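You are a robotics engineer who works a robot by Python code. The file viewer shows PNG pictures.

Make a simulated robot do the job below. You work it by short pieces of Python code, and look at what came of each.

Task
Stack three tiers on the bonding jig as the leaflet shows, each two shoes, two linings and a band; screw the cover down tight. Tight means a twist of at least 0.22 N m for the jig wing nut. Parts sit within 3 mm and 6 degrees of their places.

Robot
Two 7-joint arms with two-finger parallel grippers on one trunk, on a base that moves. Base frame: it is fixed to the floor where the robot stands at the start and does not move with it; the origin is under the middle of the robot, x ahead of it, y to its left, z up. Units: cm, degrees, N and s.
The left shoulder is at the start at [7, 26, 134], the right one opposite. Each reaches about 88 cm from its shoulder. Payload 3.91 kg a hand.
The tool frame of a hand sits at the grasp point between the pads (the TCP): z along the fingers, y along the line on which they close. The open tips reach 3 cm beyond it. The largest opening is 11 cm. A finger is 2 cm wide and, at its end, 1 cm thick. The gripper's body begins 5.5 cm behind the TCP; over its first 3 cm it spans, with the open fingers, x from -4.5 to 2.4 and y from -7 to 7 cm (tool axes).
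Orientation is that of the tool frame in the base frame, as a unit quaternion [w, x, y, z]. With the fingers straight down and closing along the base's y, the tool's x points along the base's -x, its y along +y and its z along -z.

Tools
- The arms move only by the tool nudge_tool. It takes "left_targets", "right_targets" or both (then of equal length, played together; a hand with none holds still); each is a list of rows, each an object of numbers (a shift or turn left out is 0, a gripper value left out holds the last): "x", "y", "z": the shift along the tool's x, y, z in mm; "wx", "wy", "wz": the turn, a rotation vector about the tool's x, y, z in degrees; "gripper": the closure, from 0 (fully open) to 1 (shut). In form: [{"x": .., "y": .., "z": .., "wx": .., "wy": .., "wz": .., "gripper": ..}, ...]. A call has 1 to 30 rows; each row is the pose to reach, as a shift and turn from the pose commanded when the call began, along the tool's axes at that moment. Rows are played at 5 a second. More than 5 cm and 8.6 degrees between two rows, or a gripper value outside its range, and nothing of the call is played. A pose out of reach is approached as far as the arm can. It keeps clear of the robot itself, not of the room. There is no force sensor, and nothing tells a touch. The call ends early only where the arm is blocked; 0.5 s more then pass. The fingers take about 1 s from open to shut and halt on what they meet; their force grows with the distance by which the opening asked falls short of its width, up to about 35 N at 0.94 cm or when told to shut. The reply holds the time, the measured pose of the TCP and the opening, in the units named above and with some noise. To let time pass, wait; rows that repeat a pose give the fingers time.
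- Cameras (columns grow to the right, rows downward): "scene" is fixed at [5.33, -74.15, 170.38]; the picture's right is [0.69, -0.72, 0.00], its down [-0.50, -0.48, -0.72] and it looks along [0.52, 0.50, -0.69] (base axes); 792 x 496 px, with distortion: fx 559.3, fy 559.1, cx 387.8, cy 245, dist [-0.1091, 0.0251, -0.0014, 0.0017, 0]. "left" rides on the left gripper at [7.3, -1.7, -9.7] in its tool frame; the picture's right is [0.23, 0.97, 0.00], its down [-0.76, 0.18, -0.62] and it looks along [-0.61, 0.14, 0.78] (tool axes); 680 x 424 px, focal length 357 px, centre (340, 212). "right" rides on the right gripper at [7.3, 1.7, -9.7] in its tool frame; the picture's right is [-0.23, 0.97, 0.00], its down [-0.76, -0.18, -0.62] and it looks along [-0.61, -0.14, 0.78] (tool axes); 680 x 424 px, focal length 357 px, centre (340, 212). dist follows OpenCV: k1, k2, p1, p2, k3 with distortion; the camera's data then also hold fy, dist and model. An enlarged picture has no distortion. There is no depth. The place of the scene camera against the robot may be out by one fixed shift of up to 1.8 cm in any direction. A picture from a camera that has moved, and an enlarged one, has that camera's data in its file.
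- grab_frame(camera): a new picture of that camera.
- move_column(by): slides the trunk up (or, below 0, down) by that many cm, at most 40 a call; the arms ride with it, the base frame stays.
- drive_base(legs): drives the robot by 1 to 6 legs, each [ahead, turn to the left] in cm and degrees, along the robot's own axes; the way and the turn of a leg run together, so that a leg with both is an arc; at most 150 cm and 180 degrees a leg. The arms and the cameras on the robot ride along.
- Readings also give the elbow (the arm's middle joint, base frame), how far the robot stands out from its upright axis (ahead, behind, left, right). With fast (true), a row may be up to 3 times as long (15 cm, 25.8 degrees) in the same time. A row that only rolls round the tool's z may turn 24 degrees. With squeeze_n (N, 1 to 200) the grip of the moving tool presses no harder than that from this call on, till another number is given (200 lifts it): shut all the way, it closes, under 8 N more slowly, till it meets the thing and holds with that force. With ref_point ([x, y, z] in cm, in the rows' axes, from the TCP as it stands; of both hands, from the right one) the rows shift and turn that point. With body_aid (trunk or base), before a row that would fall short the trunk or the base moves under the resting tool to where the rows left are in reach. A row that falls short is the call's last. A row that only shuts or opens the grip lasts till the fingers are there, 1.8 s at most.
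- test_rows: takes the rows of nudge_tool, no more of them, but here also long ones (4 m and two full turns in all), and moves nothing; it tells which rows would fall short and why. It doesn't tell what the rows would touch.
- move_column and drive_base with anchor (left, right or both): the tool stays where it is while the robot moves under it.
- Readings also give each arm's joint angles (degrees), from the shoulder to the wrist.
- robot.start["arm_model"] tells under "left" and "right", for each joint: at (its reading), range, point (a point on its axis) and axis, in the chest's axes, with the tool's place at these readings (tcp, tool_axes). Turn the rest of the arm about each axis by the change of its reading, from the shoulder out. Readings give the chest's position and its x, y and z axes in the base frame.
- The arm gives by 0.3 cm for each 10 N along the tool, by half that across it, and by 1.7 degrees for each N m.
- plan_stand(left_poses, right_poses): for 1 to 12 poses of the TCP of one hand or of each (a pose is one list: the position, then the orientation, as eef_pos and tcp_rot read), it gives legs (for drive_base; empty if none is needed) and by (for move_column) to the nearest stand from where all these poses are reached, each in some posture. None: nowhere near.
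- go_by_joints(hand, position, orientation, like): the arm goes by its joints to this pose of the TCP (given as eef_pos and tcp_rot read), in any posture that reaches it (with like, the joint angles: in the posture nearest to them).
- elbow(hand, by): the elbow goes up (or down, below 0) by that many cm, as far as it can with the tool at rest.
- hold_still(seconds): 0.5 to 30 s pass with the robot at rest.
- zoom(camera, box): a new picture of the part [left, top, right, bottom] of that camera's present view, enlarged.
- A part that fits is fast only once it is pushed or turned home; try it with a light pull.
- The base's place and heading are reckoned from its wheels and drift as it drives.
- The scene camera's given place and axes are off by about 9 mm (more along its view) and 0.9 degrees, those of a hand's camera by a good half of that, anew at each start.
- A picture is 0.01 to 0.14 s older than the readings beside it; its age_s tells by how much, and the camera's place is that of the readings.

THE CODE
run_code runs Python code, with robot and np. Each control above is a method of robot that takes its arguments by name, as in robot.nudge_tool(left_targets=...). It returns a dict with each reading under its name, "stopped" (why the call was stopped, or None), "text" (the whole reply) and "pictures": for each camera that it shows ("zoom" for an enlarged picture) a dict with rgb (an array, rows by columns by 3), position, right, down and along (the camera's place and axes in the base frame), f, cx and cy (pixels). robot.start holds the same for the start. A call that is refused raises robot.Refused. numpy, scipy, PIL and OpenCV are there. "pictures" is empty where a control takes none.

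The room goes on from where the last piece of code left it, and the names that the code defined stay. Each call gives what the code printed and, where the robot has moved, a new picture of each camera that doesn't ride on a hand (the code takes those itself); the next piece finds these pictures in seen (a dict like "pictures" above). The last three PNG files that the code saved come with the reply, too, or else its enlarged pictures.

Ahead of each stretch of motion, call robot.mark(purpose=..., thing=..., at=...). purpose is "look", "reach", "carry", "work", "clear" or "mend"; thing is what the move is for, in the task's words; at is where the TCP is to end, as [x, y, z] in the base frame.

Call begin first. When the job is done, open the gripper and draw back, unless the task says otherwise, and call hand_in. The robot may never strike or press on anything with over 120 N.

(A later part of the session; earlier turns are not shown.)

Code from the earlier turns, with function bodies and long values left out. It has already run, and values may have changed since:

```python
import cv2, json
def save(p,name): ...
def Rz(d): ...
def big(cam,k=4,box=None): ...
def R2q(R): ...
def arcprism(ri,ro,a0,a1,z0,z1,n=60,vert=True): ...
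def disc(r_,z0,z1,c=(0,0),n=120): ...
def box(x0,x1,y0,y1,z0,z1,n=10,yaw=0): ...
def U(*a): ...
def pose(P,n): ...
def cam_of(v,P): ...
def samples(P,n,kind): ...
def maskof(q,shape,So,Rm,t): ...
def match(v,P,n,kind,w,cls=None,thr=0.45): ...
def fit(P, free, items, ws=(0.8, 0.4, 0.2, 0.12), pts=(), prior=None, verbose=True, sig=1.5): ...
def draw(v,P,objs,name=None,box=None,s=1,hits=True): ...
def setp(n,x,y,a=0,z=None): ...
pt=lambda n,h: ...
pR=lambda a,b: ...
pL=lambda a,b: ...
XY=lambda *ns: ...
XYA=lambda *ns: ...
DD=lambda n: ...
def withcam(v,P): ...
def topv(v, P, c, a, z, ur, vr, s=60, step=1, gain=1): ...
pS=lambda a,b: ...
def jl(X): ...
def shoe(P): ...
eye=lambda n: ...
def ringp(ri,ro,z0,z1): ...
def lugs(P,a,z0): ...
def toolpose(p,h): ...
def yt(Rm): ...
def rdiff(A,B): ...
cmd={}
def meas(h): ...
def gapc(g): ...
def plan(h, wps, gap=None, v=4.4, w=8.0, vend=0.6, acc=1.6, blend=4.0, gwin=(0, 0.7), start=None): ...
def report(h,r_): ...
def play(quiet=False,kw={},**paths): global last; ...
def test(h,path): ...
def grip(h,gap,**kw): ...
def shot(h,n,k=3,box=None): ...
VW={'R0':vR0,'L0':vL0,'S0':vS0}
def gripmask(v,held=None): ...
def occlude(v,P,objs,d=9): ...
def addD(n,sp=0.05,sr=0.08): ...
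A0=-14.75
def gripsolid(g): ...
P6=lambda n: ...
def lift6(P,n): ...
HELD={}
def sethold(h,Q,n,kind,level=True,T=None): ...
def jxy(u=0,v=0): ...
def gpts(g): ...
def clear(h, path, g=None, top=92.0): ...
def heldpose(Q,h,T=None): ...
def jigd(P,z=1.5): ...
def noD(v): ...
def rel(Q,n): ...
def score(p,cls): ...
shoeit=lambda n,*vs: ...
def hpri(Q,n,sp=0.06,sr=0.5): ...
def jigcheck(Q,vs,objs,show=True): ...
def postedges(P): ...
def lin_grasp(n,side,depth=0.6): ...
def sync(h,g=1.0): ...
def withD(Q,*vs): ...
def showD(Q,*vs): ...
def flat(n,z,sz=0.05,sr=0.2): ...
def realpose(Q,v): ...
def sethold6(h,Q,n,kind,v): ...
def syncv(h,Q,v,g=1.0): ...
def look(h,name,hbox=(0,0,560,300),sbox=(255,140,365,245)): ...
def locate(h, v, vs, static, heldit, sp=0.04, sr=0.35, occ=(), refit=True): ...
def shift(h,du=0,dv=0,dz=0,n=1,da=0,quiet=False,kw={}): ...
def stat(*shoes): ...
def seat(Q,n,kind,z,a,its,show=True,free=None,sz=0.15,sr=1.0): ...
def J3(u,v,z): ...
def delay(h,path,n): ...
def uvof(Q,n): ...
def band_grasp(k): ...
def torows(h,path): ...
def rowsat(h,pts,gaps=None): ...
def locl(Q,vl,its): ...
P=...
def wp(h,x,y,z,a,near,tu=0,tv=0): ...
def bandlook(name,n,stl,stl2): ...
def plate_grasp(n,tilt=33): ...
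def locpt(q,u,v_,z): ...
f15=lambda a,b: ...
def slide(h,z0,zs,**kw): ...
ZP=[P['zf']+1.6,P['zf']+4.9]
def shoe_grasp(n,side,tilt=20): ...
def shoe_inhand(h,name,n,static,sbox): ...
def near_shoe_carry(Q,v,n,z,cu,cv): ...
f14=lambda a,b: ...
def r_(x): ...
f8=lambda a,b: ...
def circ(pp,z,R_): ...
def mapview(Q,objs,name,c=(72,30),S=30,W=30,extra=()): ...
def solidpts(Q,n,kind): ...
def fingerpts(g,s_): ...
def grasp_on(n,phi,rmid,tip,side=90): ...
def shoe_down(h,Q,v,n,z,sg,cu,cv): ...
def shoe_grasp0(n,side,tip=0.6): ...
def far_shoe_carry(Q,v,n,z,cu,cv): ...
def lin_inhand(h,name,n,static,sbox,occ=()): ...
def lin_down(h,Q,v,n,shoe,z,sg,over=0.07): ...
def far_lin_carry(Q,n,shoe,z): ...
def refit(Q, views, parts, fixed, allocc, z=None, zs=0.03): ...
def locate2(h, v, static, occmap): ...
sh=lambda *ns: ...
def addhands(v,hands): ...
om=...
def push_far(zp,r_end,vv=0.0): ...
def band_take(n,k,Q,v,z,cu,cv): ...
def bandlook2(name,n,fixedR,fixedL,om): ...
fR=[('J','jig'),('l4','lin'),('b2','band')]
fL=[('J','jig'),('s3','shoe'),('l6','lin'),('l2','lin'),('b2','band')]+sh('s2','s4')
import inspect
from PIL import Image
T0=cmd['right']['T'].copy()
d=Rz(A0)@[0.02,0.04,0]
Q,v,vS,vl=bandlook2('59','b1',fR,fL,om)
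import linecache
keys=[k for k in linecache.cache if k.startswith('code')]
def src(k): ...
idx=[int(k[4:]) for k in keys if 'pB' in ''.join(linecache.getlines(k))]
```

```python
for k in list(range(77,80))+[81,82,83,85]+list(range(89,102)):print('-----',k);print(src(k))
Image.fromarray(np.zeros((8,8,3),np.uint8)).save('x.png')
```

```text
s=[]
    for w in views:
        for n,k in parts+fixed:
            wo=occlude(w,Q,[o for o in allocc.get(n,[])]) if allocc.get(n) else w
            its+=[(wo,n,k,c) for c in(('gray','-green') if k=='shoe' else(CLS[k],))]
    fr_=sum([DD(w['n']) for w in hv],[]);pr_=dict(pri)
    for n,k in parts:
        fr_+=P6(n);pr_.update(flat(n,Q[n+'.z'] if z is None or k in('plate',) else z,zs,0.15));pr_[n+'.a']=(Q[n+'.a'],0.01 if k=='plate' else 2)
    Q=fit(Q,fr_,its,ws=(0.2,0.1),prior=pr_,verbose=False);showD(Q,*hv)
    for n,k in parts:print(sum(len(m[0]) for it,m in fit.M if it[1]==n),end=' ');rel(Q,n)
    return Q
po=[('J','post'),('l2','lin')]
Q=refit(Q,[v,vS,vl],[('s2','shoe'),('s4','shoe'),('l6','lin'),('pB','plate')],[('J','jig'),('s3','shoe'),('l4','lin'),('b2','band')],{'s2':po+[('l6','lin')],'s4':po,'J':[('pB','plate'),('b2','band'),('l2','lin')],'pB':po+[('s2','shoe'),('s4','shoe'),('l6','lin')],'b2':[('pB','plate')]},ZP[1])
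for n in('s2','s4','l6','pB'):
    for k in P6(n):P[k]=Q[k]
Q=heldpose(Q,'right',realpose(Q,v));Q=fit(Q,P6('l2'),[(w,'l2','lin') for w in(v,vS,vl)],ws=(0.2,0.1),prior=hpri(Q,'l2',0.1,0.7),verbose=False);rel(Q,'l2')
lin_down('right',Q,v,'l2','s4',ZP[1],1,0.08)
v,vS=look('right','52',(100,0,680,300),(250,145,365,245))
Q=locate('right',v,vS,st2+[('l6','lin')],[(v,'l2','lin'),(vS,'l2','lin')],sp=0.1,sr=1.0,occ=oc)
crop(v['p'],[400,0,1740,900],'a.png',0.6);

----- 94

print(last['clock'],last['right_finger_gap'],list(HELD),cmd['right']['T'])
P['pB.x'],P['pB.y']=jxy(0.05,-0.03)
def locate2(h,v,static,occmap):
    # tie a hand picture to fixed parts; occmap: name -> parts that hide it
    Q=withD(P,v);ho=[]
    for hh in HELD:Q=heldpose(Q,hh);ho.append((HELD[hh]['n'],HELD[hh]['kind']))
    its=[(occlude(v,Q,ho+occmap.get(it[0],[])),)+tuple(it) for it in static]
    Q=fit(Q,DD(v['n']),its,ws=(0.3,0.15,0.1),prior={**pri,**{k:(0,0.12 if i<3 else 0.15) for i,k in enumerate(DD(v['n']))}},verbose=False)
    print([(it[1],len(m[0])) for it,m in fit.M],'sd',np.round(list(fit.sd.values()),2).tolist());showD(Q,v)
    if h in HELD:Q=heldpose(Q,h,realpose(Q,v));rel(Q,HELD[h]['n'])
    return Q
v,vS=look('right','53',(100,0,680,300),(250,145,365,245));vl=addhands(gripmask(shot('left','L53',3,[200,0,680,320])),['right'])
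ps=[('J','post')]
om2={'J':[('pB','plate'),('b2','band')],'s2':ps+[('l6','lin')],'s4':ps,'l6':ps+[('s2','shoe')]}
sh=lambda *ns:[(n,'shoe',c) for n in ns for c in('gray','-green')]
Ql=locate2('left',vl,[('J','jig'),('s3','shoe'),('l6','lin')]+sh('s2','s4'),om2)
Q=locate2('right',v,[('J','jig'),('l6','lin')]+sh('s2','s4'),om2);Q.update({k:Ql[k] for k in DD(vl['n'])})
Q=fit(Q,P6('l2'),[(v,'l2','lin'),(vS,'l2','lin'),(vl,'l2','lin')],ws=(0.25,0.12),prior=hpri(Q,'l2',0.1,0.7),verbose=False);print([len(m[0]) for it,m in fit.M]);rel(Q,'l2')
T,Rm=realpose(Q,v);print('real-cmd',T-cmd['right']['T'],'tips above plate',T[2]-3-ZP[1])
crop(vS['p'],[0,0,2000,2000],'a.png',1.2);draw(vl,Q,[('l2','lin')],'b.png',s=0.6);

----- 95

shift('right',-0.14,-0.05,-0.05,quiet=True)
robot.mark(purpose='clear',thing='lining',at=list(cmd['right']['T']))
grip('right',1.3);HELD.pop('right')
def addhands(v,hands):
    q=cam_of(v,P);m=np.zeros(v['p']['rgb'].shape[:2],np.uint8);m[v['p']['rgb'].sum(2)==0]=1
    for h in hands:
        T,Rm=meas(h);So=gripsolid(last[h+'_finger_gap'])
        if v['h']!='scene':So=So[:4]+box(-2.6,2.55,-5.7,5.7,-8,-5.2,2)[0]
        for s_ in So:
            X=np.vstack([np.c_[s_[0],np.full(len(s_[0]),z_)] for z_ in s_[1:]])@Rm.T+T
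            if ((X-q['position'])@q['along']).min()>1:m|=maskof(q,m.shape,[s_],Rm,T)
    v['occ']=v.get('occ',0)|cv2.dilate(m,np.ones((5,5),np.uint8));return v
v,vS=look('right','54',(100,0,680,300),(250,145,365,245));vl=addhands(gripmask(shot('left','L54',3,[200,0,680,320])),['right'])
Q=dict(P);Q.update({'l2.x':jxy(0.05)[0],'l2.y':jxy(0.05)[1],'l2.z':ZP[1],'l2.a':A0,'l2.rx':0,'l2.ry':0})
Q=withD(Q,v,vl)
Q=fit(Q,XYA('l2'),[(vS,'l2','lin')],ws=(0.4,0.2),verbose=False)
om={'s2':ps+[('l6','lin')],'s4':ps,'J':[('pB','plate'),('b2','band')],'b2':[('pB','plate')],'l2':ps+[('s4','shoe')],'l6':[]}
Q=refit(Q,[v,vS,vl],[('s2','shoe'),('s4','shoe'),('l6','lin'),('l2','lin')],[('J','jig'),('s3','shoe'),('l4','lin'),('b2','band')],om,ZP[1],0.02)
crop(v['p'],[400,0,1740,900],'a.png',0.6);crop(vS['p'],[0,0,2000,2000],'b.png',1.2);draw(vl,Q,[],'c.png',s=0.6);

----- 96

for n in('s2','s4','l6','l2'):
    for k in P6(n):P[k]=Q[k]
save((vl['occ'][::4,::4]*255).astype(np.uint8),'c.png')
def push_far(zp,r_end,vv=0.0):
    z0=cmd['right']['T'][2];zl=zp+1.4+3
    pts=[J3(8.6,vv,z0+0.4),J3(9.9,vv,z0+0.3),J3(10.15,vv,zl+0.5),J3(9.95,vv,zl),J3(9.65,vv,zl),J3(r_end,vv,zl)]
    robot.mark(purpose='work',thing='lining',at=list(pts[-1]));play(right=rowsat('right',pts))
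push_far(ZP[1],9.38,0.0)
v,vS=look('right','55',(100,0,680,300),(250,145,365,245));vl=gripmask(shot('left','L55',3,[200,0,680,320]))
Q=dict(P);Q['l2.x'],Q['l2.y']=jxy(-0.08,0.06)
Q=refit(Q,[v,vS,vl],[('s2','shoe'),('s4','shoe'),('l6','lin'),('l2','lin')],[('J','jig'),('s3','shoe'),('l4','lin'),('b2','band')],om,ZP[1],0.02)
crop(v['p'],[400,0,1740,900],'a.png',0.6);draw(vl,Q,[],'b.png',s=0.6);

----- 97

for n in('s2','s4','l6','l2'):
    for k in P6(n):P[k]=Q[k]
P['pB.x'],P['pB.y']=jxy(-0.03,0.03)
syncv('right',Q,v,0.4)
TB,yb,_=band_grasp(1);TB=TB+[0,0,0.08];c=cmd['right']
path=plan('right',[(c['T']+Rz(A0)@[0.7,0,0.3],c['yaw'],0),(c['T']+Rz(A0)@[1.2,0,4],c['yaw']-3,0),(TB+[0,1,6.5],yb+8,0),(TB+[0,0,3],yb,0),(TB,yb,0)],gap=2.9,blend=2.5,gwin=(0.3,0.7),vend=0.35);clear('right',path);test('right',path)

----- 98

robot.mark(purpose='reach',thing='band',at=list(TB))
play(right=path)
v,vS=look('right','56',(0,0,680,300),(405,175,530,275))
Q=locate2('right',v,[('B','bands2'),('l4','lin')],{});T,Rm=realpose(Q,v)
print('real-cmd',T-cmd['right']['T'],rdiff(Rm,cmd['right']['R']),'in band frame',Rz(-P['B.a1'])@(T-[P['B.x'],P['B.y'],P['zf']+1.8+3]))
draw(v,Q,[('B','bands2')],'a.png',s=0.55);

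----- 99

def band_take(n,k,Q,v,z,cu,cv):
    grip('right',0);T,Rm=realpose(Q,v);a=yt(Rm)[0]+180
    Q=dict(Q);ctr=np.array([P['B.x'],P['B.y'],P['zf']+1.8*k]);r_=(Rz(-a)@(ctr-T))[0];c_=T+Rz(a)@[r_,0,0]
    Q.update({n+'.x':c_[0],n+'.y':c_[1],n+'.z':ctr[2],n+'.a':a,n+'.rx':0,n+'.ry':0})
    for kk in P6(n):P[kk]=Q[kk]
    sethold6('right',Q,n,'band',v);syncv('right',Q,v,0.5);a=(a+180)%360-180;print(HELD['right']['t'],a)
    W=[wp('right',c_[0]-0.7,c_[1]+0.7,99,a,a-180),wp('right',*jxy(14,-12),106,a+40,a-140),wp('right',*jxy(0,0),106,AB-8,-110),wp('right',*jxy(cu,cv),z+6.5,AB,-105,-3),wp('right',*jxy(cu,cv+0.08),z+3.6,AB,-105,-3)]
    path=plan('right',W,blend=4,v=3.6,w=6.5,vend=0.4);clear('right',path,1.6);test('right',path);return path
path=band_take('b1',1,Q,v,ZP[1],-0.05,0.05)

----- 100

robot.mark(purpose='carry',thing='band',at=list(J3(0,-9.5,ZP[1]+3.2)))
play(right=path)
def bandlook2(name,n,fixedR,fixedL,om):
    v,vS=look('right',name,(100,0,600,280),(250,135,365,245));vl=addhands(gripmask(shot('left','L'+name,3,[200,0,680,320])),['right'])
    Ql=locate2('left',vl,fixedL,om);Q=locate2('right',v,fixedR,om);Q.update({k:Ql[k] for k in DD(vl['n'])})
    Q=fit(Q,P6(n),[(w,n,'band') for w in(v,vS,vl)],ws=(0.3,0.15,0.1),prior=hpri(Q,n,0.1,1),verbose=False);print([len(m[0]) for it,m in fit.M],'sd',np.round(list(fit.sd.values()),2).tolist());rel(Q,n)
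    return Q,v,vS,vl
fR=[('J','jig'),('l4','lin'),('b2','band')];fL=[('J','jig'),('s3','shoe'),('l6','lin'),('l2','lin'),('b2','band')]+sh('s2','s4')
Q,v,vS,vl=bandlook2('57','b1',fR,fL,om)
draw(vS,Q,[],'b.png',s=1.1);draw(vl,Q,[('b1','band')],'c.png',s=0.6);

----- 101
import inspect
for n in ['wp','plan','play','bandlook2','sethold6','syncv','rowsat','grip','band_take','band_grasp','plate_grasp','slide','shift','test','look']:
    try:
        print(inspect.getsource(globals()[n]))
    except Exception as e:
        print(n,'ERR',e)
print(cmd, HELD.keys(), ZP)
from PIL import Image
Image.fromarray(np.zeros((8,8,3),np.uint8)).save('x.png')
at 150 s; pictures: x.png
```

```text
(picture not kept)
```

```python
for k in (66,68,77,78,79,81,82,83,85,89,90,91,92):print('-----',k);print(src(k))
Image.fromarray(np.zeros((8,8,3),np.uint8)).save('x.png')
```

```text
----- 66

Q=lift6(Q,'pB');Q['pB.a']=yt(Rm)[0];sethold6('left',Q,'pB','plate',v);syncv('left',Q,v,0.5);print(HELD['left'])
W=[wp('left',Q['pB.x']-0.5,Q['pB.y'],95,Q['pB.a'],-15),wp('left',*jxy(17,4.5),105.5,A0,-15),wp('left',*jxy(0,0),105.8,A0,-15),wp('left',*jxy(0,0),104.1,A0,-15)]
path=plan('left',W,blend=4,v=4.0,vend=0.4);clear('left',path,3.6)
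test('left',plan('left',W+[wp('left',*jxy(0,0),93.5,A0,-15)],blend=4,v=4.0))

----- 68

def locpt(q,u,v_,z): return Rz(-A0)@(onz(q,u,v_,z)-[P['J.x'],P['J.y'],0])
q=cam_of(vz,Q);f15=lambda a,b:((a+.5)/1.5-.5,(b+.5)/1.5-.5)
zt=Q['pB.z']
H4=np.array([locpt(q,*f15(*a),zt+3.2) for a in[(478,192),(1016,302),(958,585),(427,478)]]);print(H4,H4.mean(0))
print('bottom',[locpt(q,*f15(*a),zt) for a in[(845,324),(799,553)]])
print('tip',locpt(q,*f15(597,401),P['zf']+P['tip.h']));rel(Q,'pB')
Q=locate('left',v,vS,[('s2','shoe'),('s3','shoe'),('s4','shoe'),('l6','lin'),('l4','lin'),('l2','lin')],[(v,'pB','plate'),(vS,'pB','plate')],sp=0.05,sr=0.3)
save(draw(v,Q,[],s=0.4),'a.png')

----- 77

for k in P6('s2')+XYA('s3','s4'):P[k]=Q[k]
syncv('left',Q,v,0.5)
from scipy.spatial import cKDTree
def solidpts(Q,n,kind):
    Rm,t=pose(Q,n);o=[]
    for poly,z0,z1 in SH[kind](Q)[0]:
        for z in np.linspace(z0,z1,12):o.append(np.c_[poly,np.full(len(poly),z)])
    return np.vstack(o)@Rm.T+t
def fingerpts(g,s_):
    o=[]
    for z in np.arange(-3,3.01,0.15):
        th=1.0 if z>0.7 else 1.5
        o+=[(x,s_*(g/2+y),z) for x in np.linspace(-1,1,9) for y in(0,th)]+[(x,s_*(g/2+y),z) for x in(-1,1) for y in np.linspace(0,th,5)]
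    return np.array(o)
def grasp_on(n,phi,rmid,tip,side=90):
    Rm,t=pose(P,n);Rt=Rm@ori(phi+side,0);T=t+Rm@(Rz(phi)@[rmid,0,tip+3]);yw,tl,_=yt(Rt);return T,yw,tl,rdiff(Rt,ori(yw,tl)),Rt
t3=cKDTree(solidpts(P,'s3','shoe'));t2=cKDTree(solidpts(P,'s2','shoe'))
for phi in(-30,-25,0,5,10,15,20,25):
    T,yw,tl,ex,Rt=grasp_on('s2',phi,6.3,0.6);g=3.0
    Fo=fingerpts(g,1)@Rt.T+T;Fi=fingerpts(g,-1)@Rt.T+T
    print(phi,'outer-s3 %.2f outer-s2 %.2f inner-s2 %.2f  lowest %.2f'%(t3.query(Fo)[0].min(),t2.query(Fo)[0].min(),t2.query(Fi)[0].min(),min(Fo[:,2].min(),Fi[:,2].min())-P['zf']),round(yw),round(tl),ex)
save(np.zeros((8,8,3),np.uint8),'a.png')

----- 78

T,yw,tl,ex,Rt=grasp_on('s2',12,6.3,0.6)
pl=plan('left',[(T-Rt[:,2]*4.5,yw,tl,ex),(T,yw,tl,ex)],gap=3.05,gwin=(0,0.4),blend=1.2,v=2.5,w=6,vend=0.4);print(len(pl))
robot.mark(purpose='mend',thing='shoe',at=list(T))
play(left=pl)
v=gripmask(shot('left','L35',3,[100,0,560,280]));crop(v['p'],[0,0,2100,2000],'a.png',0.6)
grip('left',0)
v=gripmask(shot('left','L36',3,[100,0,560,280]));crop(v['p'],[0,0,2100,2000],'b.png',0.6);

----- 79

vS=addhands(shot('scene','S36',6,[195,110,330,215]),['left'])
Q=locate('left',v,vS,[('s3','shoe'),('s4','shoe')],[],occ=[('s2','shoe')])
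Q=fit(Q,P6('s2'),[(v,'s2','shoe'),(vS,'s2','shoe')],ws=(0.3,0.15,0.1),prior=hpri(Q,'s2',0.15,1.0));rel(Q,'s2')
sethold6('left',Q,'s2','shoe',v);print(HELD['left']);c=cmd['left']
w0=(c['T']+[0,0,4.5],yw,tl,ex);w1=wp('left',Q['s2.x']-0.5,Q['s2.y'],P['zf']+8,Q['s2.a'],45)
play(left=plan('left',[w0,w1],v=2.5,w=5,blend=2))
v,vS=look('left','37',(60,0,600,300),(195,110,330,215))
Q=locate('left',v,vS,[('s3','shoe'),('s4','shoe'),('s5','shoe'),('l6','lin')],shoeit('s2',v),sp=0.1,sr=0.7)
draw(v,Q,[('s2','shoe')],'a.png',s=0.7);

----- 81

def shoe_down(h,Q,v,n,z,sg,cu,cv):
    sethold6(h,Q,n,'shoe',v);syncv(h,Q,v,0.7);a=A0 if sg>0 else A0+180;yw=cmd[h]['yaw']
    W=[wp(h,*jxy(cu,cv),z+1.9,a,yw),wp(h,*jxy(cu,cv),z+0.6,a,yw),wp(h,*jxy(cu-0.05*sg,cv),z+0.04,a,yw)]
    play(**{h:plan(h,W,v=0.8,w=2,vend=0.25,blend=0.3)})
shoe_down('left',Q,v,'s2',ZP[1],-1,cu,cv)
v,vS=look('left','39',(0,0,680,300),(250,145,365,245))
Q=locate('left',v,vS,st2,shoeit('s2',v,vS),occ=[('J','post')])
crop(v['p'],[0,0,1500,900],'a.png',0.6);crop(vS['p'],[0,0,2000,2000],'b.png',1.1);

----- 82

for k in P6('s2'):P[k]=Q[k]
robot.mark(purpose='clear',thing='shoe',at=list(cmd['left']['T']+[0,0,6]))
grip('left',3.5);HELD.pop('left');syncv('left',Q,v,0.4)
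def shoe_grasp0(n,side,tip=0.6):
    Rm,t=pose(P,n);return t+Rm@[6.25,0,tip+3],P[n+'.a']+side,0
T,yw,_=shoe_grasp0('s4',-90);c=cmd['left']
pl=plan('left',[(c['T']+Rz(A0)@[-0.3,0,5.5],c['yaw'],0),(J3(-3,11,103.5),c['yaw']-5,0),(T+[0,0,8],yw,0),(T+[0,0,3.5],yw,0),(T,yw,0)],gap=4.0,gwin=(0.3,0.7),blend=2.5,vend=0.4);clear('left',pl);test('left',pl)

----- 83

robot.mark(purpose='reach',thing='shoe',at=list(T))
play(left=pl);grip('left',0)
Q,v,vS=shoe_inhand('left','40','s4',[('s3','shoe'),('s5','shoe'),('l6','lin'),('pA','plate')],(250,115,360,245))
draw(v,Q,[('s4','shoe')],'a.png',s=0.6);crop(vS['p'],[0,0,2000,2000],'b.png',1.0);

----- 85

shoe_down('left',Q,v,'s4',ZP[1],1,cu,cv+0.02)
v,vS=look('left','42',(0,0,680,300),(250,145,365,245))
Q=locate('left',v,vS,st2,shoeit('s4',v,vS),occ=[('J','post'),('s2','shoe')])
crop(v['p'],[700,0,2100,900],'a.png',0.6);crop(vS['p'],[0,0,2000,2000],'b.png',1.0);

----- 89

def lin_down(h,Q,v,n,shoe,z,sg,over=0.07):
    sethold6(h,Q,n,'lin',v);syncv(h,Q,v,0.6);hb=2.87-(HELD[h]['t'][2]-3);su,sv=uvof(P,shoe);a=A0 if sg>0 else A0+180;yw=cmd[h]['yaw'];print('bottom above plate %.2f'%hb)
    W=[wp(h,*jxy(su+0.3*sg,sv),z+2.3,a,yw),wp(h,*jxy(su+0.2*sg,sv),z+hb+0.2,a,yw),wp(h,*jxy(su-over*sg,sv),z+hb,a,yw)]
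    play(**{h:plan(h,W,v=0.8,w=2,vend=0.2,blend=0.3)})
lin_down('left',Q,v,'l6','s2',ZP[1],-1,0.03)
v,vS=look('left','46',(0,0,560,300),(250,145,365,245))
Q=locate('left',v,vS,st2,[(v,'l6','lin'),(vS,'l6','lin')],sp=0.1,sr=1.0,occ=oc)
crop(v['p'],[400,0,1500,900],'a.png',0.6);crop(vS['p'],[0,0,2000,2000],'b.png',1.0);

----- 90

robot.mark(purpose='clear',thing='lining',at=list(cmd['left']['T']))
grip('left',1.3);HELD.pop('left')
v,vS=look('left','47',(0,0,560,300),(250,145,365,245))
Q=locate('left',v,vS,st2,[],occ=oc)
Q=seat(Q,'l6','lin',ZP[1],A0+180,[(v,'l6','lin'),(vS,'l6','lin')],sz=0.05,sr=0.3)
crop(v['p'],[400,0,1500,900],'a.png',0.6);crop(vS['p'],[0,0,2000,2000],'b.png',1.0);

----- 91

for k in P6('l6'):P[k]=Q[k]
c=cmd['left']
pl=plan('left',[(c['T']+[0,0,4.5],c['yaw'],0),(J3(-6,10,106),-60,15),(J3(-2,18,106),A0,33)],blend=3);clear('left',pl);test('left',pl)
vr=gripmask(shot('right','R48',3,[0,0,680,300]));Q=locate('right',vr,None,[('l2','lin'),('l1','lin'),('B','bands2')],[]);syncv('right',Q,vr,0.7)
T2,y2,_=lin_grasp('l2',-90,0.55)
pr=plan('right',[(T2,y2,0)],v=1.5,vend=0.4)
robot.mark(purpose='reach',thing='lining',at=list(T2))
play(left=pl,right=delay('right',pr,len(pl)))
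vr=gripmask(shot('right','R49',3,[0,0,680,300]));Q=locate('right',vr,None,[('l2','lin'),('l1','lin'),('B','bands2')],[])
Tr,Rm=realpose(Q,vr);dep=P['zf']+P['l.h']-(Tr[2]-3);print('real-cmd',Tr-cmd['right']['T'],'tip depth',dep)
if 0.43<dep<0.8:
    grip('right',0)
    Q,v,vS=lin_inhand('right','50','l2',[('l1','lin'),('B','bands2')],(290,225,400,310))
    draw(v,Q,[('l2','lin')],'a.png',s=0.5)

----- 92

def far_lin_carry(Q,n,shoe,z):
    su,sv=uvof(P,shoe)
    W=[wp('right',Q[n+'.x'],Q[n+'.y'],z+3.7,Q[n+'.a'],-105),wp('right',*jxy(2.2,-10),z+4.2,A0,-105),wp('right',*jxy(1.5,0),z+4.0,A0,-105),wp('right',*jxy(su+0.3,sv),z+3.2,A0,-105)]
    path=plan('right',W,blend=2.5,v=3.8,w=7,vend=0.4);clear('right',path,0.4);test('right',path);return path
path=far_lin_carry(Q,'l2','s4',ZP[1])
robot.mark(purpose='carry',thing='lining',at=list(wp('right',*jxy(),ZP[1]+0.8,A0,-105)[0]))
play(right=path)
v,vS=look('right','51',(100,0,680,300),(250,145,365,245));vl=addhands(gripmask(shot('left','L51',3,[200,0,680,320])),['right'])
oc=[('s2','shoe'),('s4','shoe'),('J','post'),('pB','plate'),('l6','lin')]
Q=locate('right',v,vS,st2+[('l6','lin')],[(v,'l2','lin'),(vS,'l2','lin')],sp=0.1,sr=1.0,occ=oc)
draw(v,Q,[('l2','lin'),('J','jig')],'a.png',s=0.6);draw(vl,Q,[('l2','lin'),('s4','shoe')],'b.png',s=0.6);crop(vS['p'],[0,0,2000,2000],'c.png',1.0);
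at 150 s; pictures: x.png
```

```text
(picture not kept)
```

```python
for k in P6('b1'):P[k]=Q[k]
syncv('right',Q,v,0.0)
TP,yp,tp=plate_grasp('pA');print(TP,yp,tp);c=cmd['right']
H_=HELD.pop('right')
pr=plan('right',[(c['T']+Rz(A0)@[0,-0.3,3.0],c['yaw'],0),(J3(2,-14,102.5),-80,0),(J3(6,-20,102),-20,0)],blend=2.5);clear('right',pr,2.8);test('right',pr)
HELD['right']=H_
pl=plan('left',[(TP+[-4,0.5,7],yp,tp),(TP+[0,0,4],yp,tp)],gap=5.2,blend=3);clear('left',pl);test('left',pl)
test('left',plan('left',[(TP+[-4,0.5,7],yp,tp),(TP+[0,0,4],yp,tp),(TP,yp,tp)],gap=5.2,blend=3))
Image.fromarray(np.zeros((8,8,3),np.uint8)).save('x.png')
```

```text
right real-cmd [-0.06 -0.01 -0.11] [-0.18  0.11 -0.11]
[97.94 24.71 93.16] -14.75 33
hand-post [4.7, 6.1, 7.5, 8.9, 10.1, 10.9, 11.8, 12.3, 12.7, 13.3, 13.8, 14.3, 14.7, 14.9]
hand z [95.9, 97.7, 98.4, 99.1, 99.5, 99.4, 99.3, 99.3, 99.2, 99.1, 99.1, 99.0, 99.0, 99.0]
14 rows: every row is in reach
hand-post [14.5, 14.3, 14.9, 16.7, 19.0, 21.7, 24.3, 26.1, 27.2, 27.8]
hand z [102.6, 101.9, 101.0, 100.1, 99.1, 98.2, 97.2, 95.9, 94.7, 94.1]
10 rows: every row is in reach
11 rows: every row is in reach
at 150 s; pictures: scene, x.png
```

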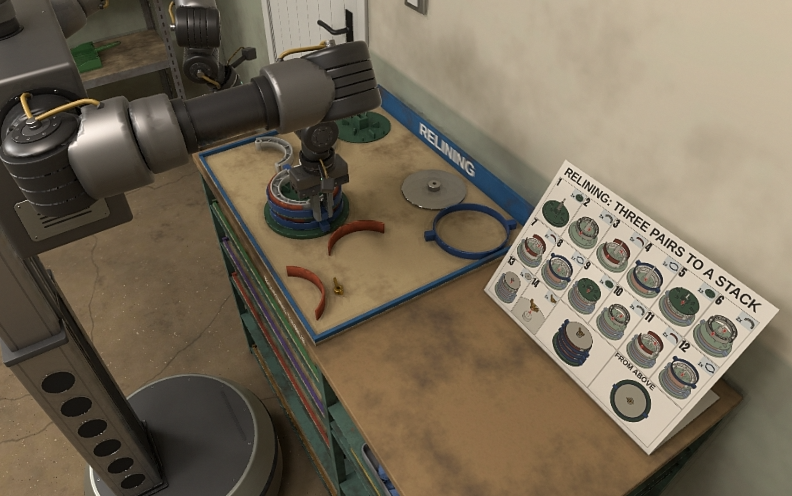

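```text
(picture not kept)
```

```python
robot.mark(purpose='clear',thing='band',at=list(J3(6,-20,102)))
grip('right',2.8);HELD.pop('right')
vl=addhands(gripmask(shot('left','L60',3,[200,0,680,320])),['right']);vS=addhands(shot('scene','S60',6,[250,135,365,245]),['left','right'])
c=cmd['right'];pr=plan('right',[(c['T']+Rz(A0)@[0,-0.3,3.0],c['yaw'],0),(J3(2,-14,102.5),-80,0),(J3(6,-20,102),-20,0)],blend=2.5)
robot.mark(purpose='reach',thing='spacer plate',at=list(TP))
play(left=delay('left',pl,len(pr)),right=pr)
v,vS2=look('left','61',(100,0,600,300),(250,135,365,245))
Q=locate('left',v,vS2,[('pA','plate')],[])
draw(v,P,[('pA','pd')],'a.png',s=0.8);save(vS2['p'],'b.png')
```

```text
right t 150.5 stopped None cmd [62.51 -2.13 97.35] cam-cmd [-0.02  0.02  0.1 ] [-0.28  0.07 -0.02] eef-cmd [-0.04 -0.   -0.13] [-0.27  0.1   0.13] gap 2.76 q [94.9, 9.9, -119.6, 98.3, -60.8, 0.8, 88.4] chestz 133.44
left t 153.8 stopped None cmd [97.94 24.71 97.16] cam-cmd [0.05 0.01 0.07] [ 0.04 -0.07  0.39] eef-cmd [ 0.05 -0.01  0.28] [-0.04 -0.14  0.25] gap 5.17 q [87.3, 16.8, -123.1, 53.9, -36.0, -5.9, -45.9] chestz 133.54
right t 153.8 stopped None cmd [ 65.71 -13.89 102.  ] cam-cmd [-0.04 -0.06  0.03] [-0.1   0.22  0.01] eef-cmd [ 0.02  0.07 -0.29] [-0.07  0.25 -0.04] gap 2.76 q [103.6, 20.4, -127.0, 94.0, -57.3, 10.7, -11.3] chestz 133.54
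[('pA', 68)] sd [0.03, 0.03, 0.03, 0.14, 0.14, 0.15]
L61 offset [-0.008, -0.069, 0.063, -0.06, 0.001, -0.005]
at 154 s; pictures: scene, a.png, b.png
```

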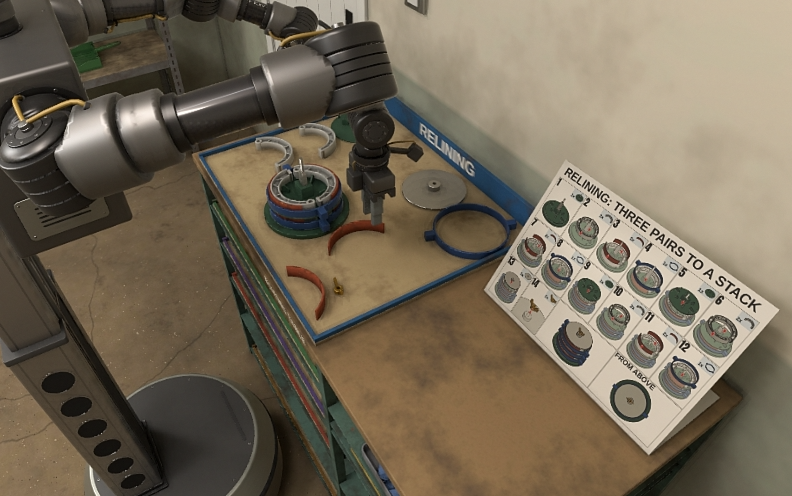

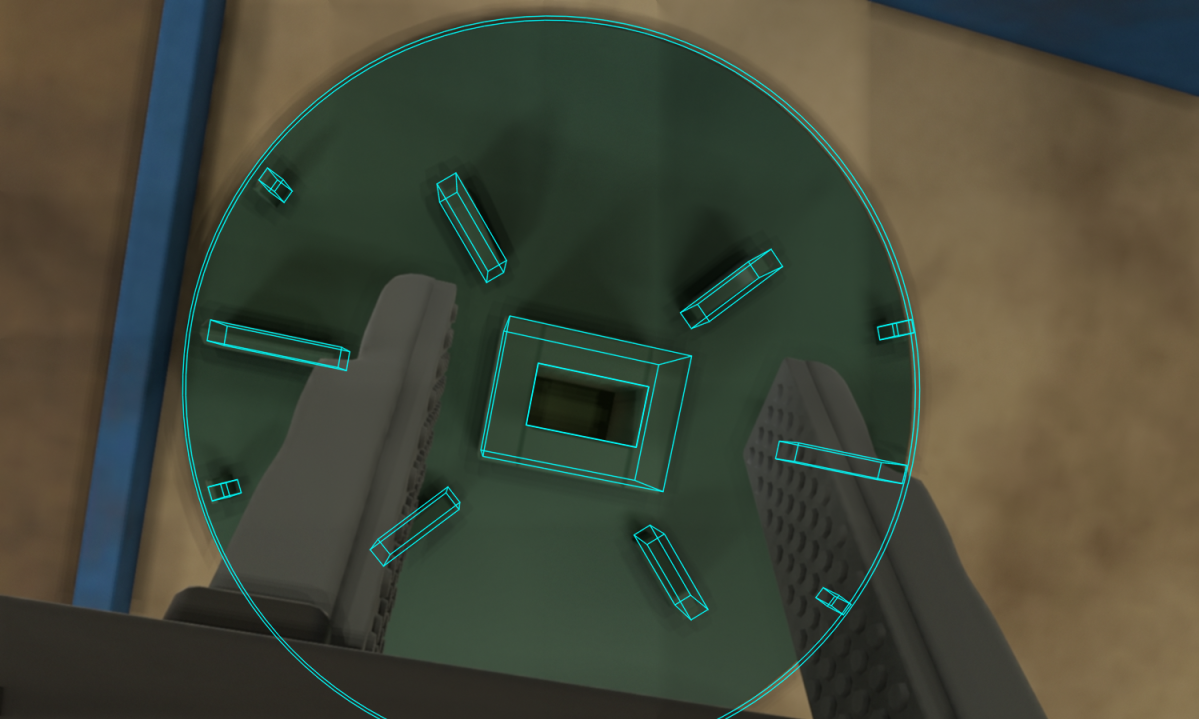

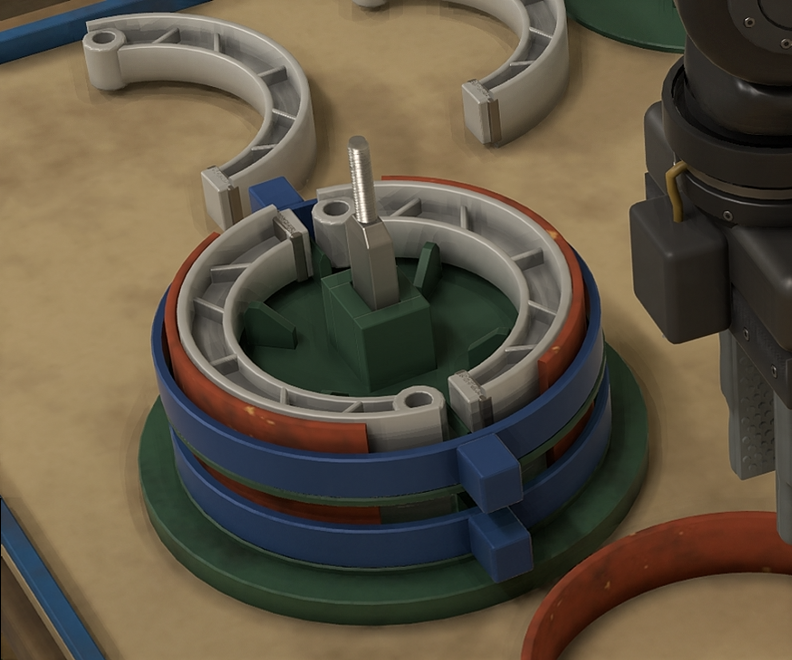

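```python
Qp=Q
po=[('J','post')]
om3={'s2':po+[('l6','lin'),('b1','band')],'s4':po+[('b1','band')],'J':[('pB','plate'),('b2','band'),('b1','band')],'b2':[('pB','plate'),('b1','band')],'l2':po+[('s4','shoe'),('b1','band')],'l6':[('b1','band')],'b1':[('s2','shoe'),('s4','shoe'),('l2','lin'),('l6','lin')]}
Q2=refit(dict(P),[vS2,vl],[('s2','shoe'),('s4','shoe'),('l6','lin'),('l2','lin'),('b1','band')],[('J','jig'),('s3','shoe'),('l4','lin'),('b2','band')],om3,ZP[1],0.1)
syncv('left',Qp,v,0.7)
play(left=plan('left',[(TP,yp,tp)],v=1.8,vend=0.4))
grip('left',0)
v=gripmask(shot('left','L62',3,[60,0,660,300]))
Q=locate('left',v,None,[('pA','plate'),('cv','cover')],[]);T,Rm=realpose(Q,v);print(T-cmd['left']['T'],rdiff(Rm,cmd['left']['R']))
draw(v,Q,[('pA','pd')],'a.png',s=0.7);draw(vl,Q2,[('b1','band')],'b.png',s=0.6,hits=False);
```

```text
L60 offset [-0.057, -0.053, 0.063, -0.128, 0.001, 0.064]
107 s2 u,v= [0.06, -0.016] z=4.98 a=0.38 tilt about u,v= [-0.04, 0.01]
127 s4 u,v= [-0.174, 0.007] z=5.03 a=0.54 tilt about u,v= [0.04, -0.0]
75 l6 u,v= [0.034, -0.009] z=4.99 a=-0.14 tilt about u,v= [0.0, 0.01]
23 l2 u,v= [-0.133, 0.041] z=4.93 a=0.15 tilt about u,v= [0.0, -0.0]
124 b1 u,v= [-0.113, 0.027] z=4.93 a=89.89 tilt about u,v= [0.03, 0.06]
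left real-cmd [ 0.04 -0.06  0.14] [-0.02 -0.06  0.38]
left t 155.3 stopped None cmd [97.94 24.71 93.16] cam-cmd [-0.02  0.19 -0.02] [-0.03 -0.15 -0.16] eef-cmd [-0.14  0.25  0.01] [-0.11 -0.05 -0.27] gap 5.17 q [82.4, 15.1, -123.7, 48.4, -32.1, -5.1, -48.0] chestz 133.54
left t 156.8 stopped None cmd [97.94 24.71 93.16] cam-cmd [0.12 0.14 0.05] [ 0.    0.02 -0.03] eef-cmd [-0.17  0.16  0.06] [-0.11 -0.05 -0.27] gap 3.58 q [82.4, 15.0, -123.7, 48.1, -32.1, -5.0, -48.1] chestz 133.54
[('pA', 27), ('cv', 0)] sd [0.03, 0.05, 0.06, 0.14, 0.14, 0.15]
L62 offset [-0.115, -0.095, 0.039, -0.06, 0.064, -0.009]
[0.01 0.04 0.08] [-0.06  0.09 -0.04]
at 157 s; pictures: scene, a.png, b.png
```

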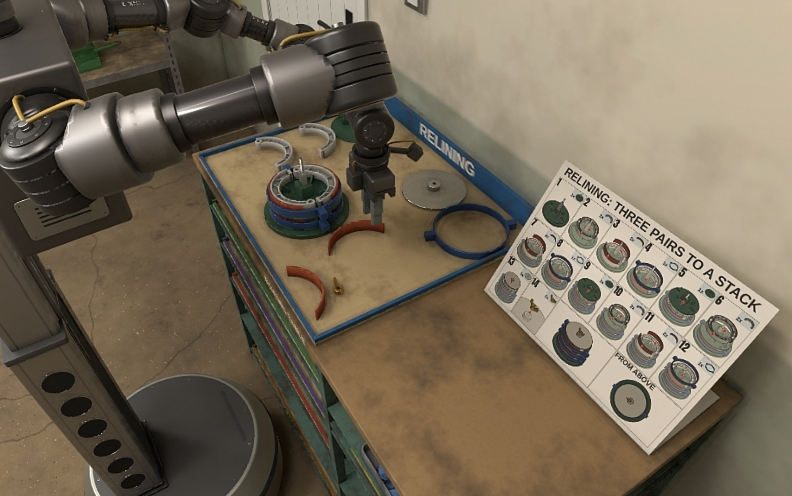

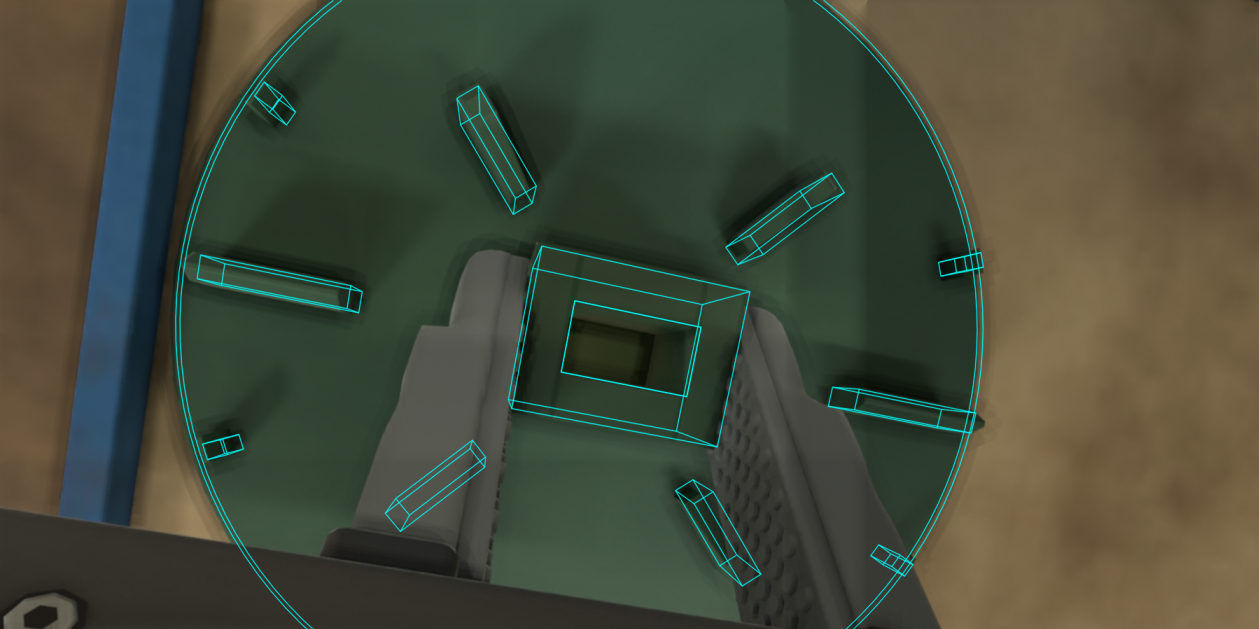

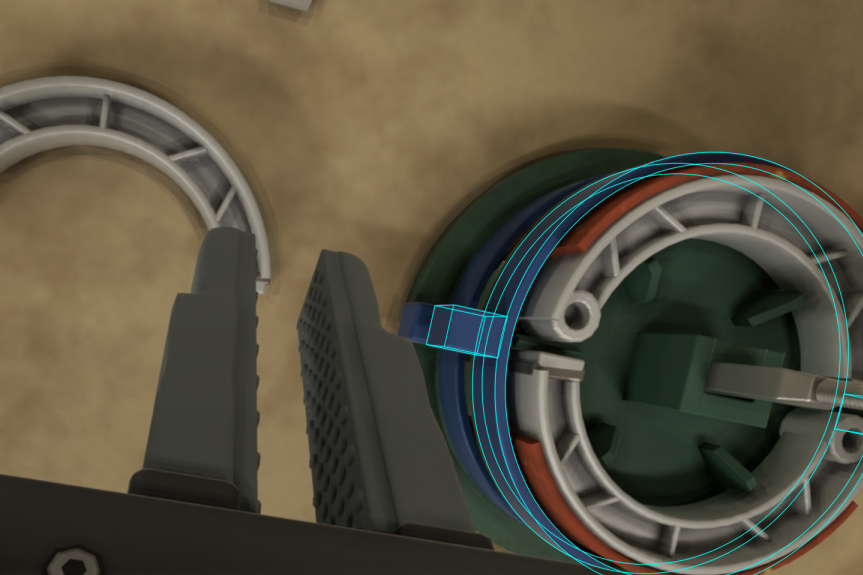

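```python
Q=lift6(Q,'pA');Q['pA.a']=yt(Rm)[0]
for k in P6('pA'):P[k]=Q[k]
sethold6('left',Q,'pA','plate',v);syncv('left',Q,v,0.5);print(HELD['left'])
W=[wp('left',Q['pA.x']-0.5,Q['pA.y'],95,Q['pA.a'],-15),wp('left',*jxy(17,11),105.5,A0,-15),wp('left',*jxy(0,0),105.8,A0,-15),wp('left',*jxy(0,0),104.1,A0,-15)]
path=plan('left',W,blend=4,v=4.0,vend=0.4);clear('left',path,3.6)
test('left',plan('left',W+[wp('left',*jxy(0,0),96.8,A0,-15)],blend=4,v=4.0))
Image.fromarray(np.zeros((8,8,3),np.uint8)).save('x.png')
```

```text
left real-cmd [0.01 0.04 0.08] [-0.06  0.09 -0.04]
{'n': 'pA', 'kind': 'plate', 'R': array([[ 0.84,  0.  ,  0.54],
       [ 0.  , -1.  ,  0.  ],
       [ 0.54, -0.  , -0.84]]), 't': array([-1.29,  0.04,  4.17])}
hand-post [27.6, 27.3, 25.5, 22.8, 20.2, 18.0, 16.1, 13.8, 11.2, 9.4, 6.5, 4.2, 3.3, 2.8, 2.1]
part-post [28.6, 28.2, 25.9, 22.6, 19.4, 16.3, 13.5, 10.3, 6.6, 3.2, 2.1, 4.5, 6.9, 8.1, 8.0]
part z [90.5, 93.4, 96.4, 98.3, 100.3, 102.2, 104.1, 105.3, 105.6, 105.6, 105.7, 105.7, 105.6, 104.9, 104.1]
17 rows: every row is in reach
at 157 s; pictures: scene, x.png
```

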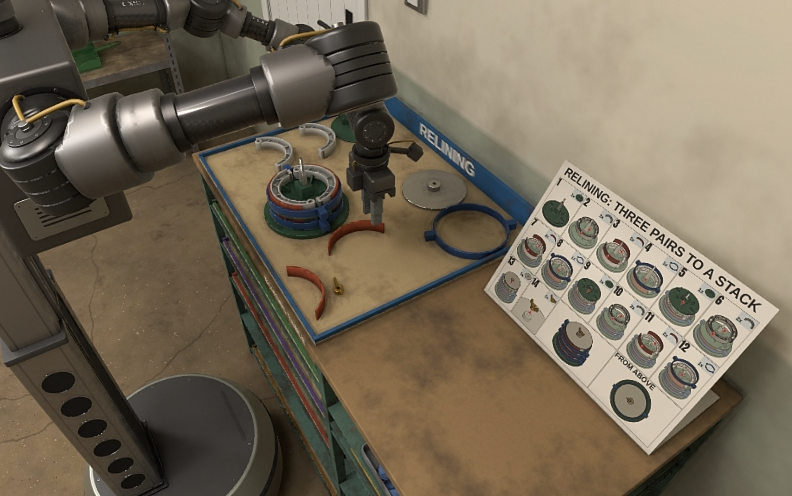

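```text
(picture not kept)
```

```python
robot.mark(purpose='carry',thing='spacer plate',at=list(wp('left',*jxy(0,0),96.9,A0,-15)[0]))
play(left=path)
v,vS=look('left','63',(0,0,680,300),(250,130,365,245))
Q=locate('left',v,vS,[('s3','shoe'),('l4','lin'),('J','jig')],[(v,'pA','plate'),(vS,'pA','plate')],sp=0.05,sr=0.3)
vz=dict(v);vz['p']=big('left',6,[280,125,392,195]);vz['p']['rgb']=np.clip(vz['p']['rgb']*1.8,0,255).astype(np.uint8)
Qh=withD(heldpose(P,'left'),v);fit.M=[]
draw(v,Q,[('pA','plate'),('s3','shoe'),('l4','lin')],'a.png',s=0.6);draw(vz,Qh,[('pA','hole'),('J','tip')],'b.png',s=1.5);draw(vS,Q,[('pA','plate')],'c.png',s=1);rel(Qh,'pA')
```

```text
left t 160.3 stopped None cmd [ 63.86   7.33 108.3 ] cam-cmd [ 0.01  0.22 -0.05] [-0.07 -0.07 -0.03] eef-cmd [-0.09  0.21  0.02] [-0.01 -0.11 -0.01] gap 3.58 q [111.5, -10.7, -119.1, 115.8, -69.7, -22.1, 34.4] chestz 133.58
[('s3', 74), ('l4', 36), ('J', 0)] sd [0.04, 0.05, 0.04, 0.11, 0.12, 0.04]
L63 offset [-0.124, -0.046, 0.026, -0.089, 0.118, -0.034]
pA u,v= [-0.154, 0.123] z=15.03 a=-0.07 tilt about u,v= [-0.17, 0.0]
[('L63', 22), ('S63', 42)] sd [0.02, 0.02, 0.04, 0.3, 0.27, 0.27]
pA u,v= [-0.214, 0.038] z=14.95 a=-0.07 tilt about u,v= [-0.31, -0.0]
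pA u,v= [-0.039, 0.208] z=15.01 a=-0.03 tilt about u,v= [-0.05, -0.09]
at 160 s; pictures: scene, a.png, b.png, c.png
```

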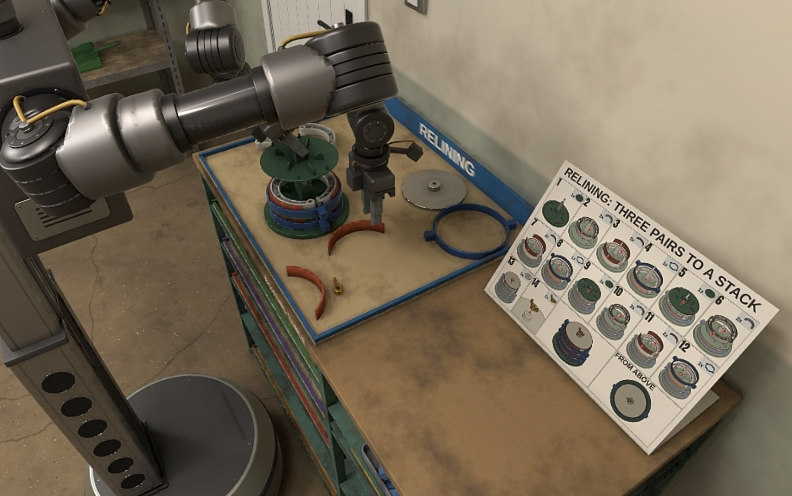

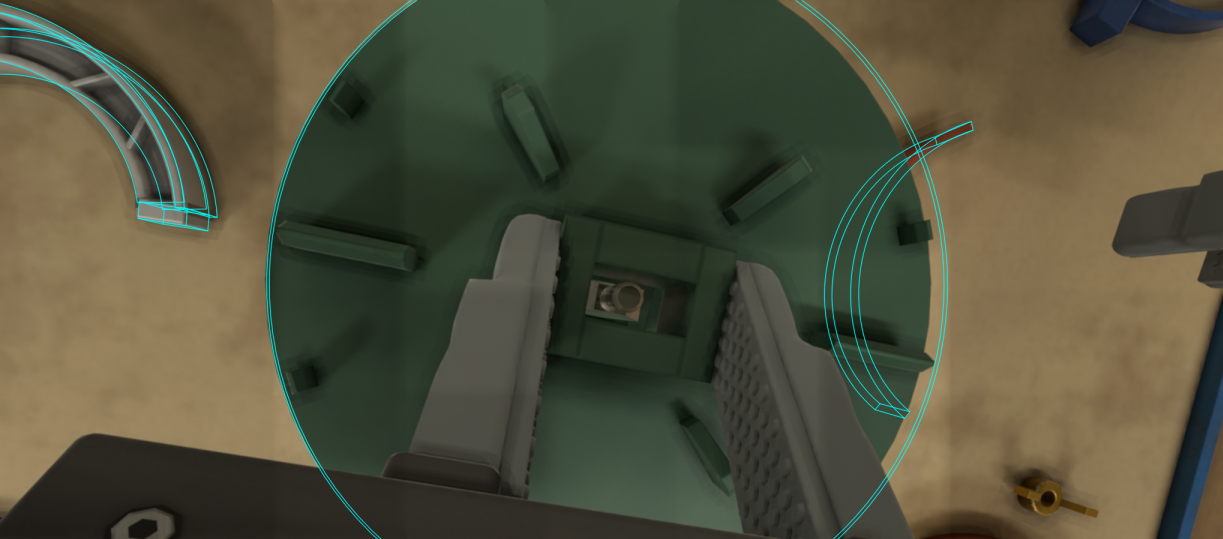

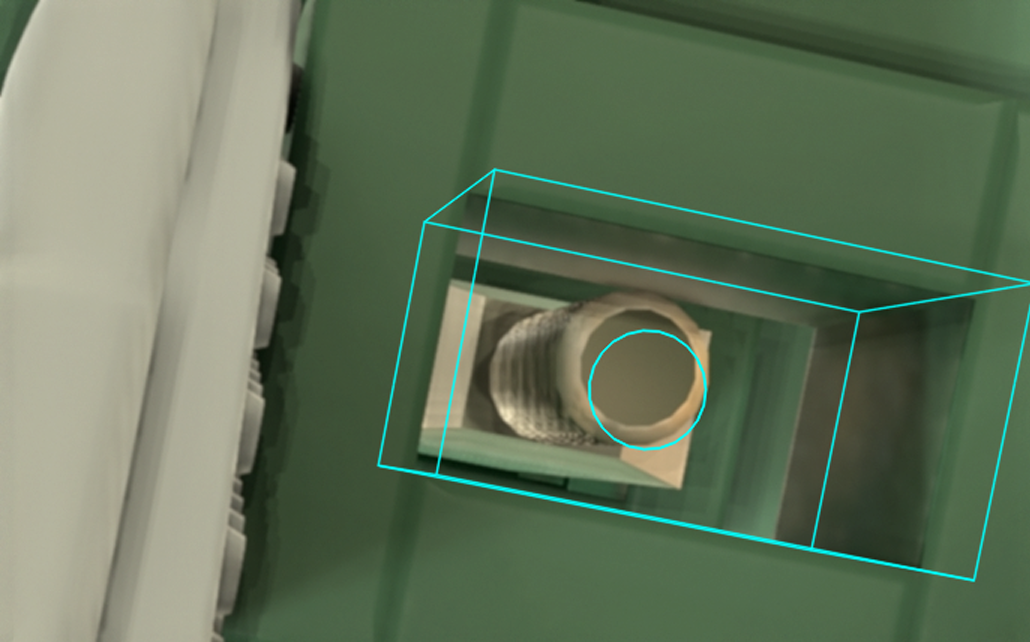

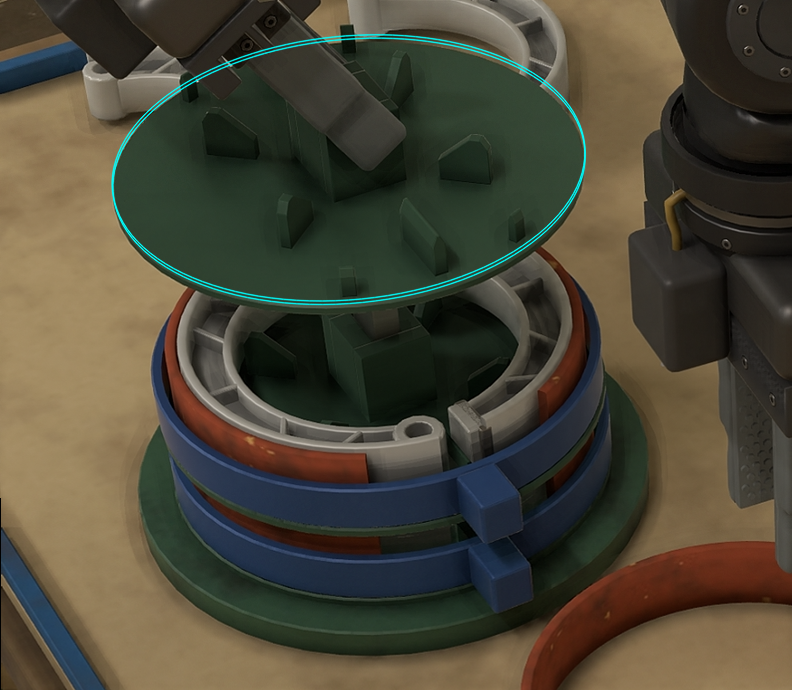

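```python
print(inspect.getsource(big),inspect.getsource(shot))
def same(vn,box,s=4):
    p=VW[vn]['p'];k=p['f']/357.0;ox=340-p['cx']/k;oy=212-p['cy']/k
    M=np.array([[s/k,0,(ox-box[0])*s],[0,s/k,(oy-box[1])*s]])
    return cv2.warpAffine(p['rgb'],M,(int((box[2]-box[0])*s),int((box[3]-box[1])*s)),flags=cv2.INTER_CUBIC)
bx=(120,0,560,300)
g=lambda a:np.clip(a*1.8,0,255).astype(np.uint8)
save(np.vstack([g(same('L62',bx,2.5)),g(same('L63',bx,2.5))]),'a.png')
save(np.vstack([g(same('L27',bx,2.5)),g(same('L28',bx,2.5))]),'b.png')
```

```text
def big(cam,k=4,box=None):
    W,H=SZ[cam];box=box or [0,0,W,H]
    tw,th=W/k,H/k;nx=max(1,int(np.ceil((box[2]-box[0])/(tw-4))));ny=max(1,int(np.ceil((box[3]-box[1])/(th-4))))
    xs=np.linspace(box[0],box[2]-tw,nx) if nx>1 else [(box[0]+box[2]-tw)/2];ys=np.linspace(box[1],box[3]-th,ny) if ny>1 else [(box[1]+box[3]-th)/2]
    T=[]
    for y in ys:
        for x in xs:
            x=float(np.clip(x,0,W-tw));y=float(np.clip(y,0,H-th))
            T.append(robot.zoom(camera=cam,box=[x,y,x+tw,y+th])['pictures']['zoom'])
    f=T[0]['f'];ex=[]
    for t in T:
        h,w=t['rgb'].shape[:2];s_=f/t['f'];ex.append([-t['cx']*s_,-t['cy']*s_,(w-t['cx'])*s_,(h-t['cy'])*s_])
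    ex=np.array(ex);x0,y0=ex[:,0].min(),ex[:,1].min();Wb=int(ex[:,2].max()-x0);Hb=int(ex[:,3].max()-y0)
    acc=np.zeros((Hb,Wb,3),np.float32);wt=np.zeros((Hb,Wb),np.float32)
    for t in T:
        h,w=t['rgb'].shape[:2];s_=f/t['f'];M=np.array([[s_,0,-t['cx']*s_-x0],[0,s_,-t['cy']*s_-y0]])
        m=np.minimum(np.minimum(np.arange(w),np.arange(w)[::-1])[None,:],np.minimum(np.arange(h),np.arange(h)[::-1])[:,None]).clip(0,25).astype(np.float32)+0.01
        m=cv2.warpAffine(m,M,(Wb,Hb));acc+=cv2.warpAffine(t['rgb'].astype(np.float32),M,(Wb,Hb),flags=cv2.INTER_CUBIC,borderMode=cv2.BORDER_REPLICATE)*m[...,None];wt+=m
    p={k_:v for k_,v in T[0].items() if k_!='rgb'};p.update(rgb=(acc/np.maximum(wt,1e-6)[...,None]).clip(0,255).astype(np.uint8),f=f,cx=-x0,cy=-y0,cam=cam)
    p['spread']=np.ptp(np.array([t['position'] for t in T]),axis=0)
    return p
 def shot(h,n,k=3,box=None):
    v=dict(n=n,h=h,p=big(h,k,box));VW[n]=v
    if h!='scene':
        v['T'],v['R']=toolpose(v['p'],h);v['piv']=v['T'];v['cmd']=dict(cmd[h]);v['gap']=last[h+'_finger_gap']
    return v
at 160 s; pictures: a.png, b.png
```

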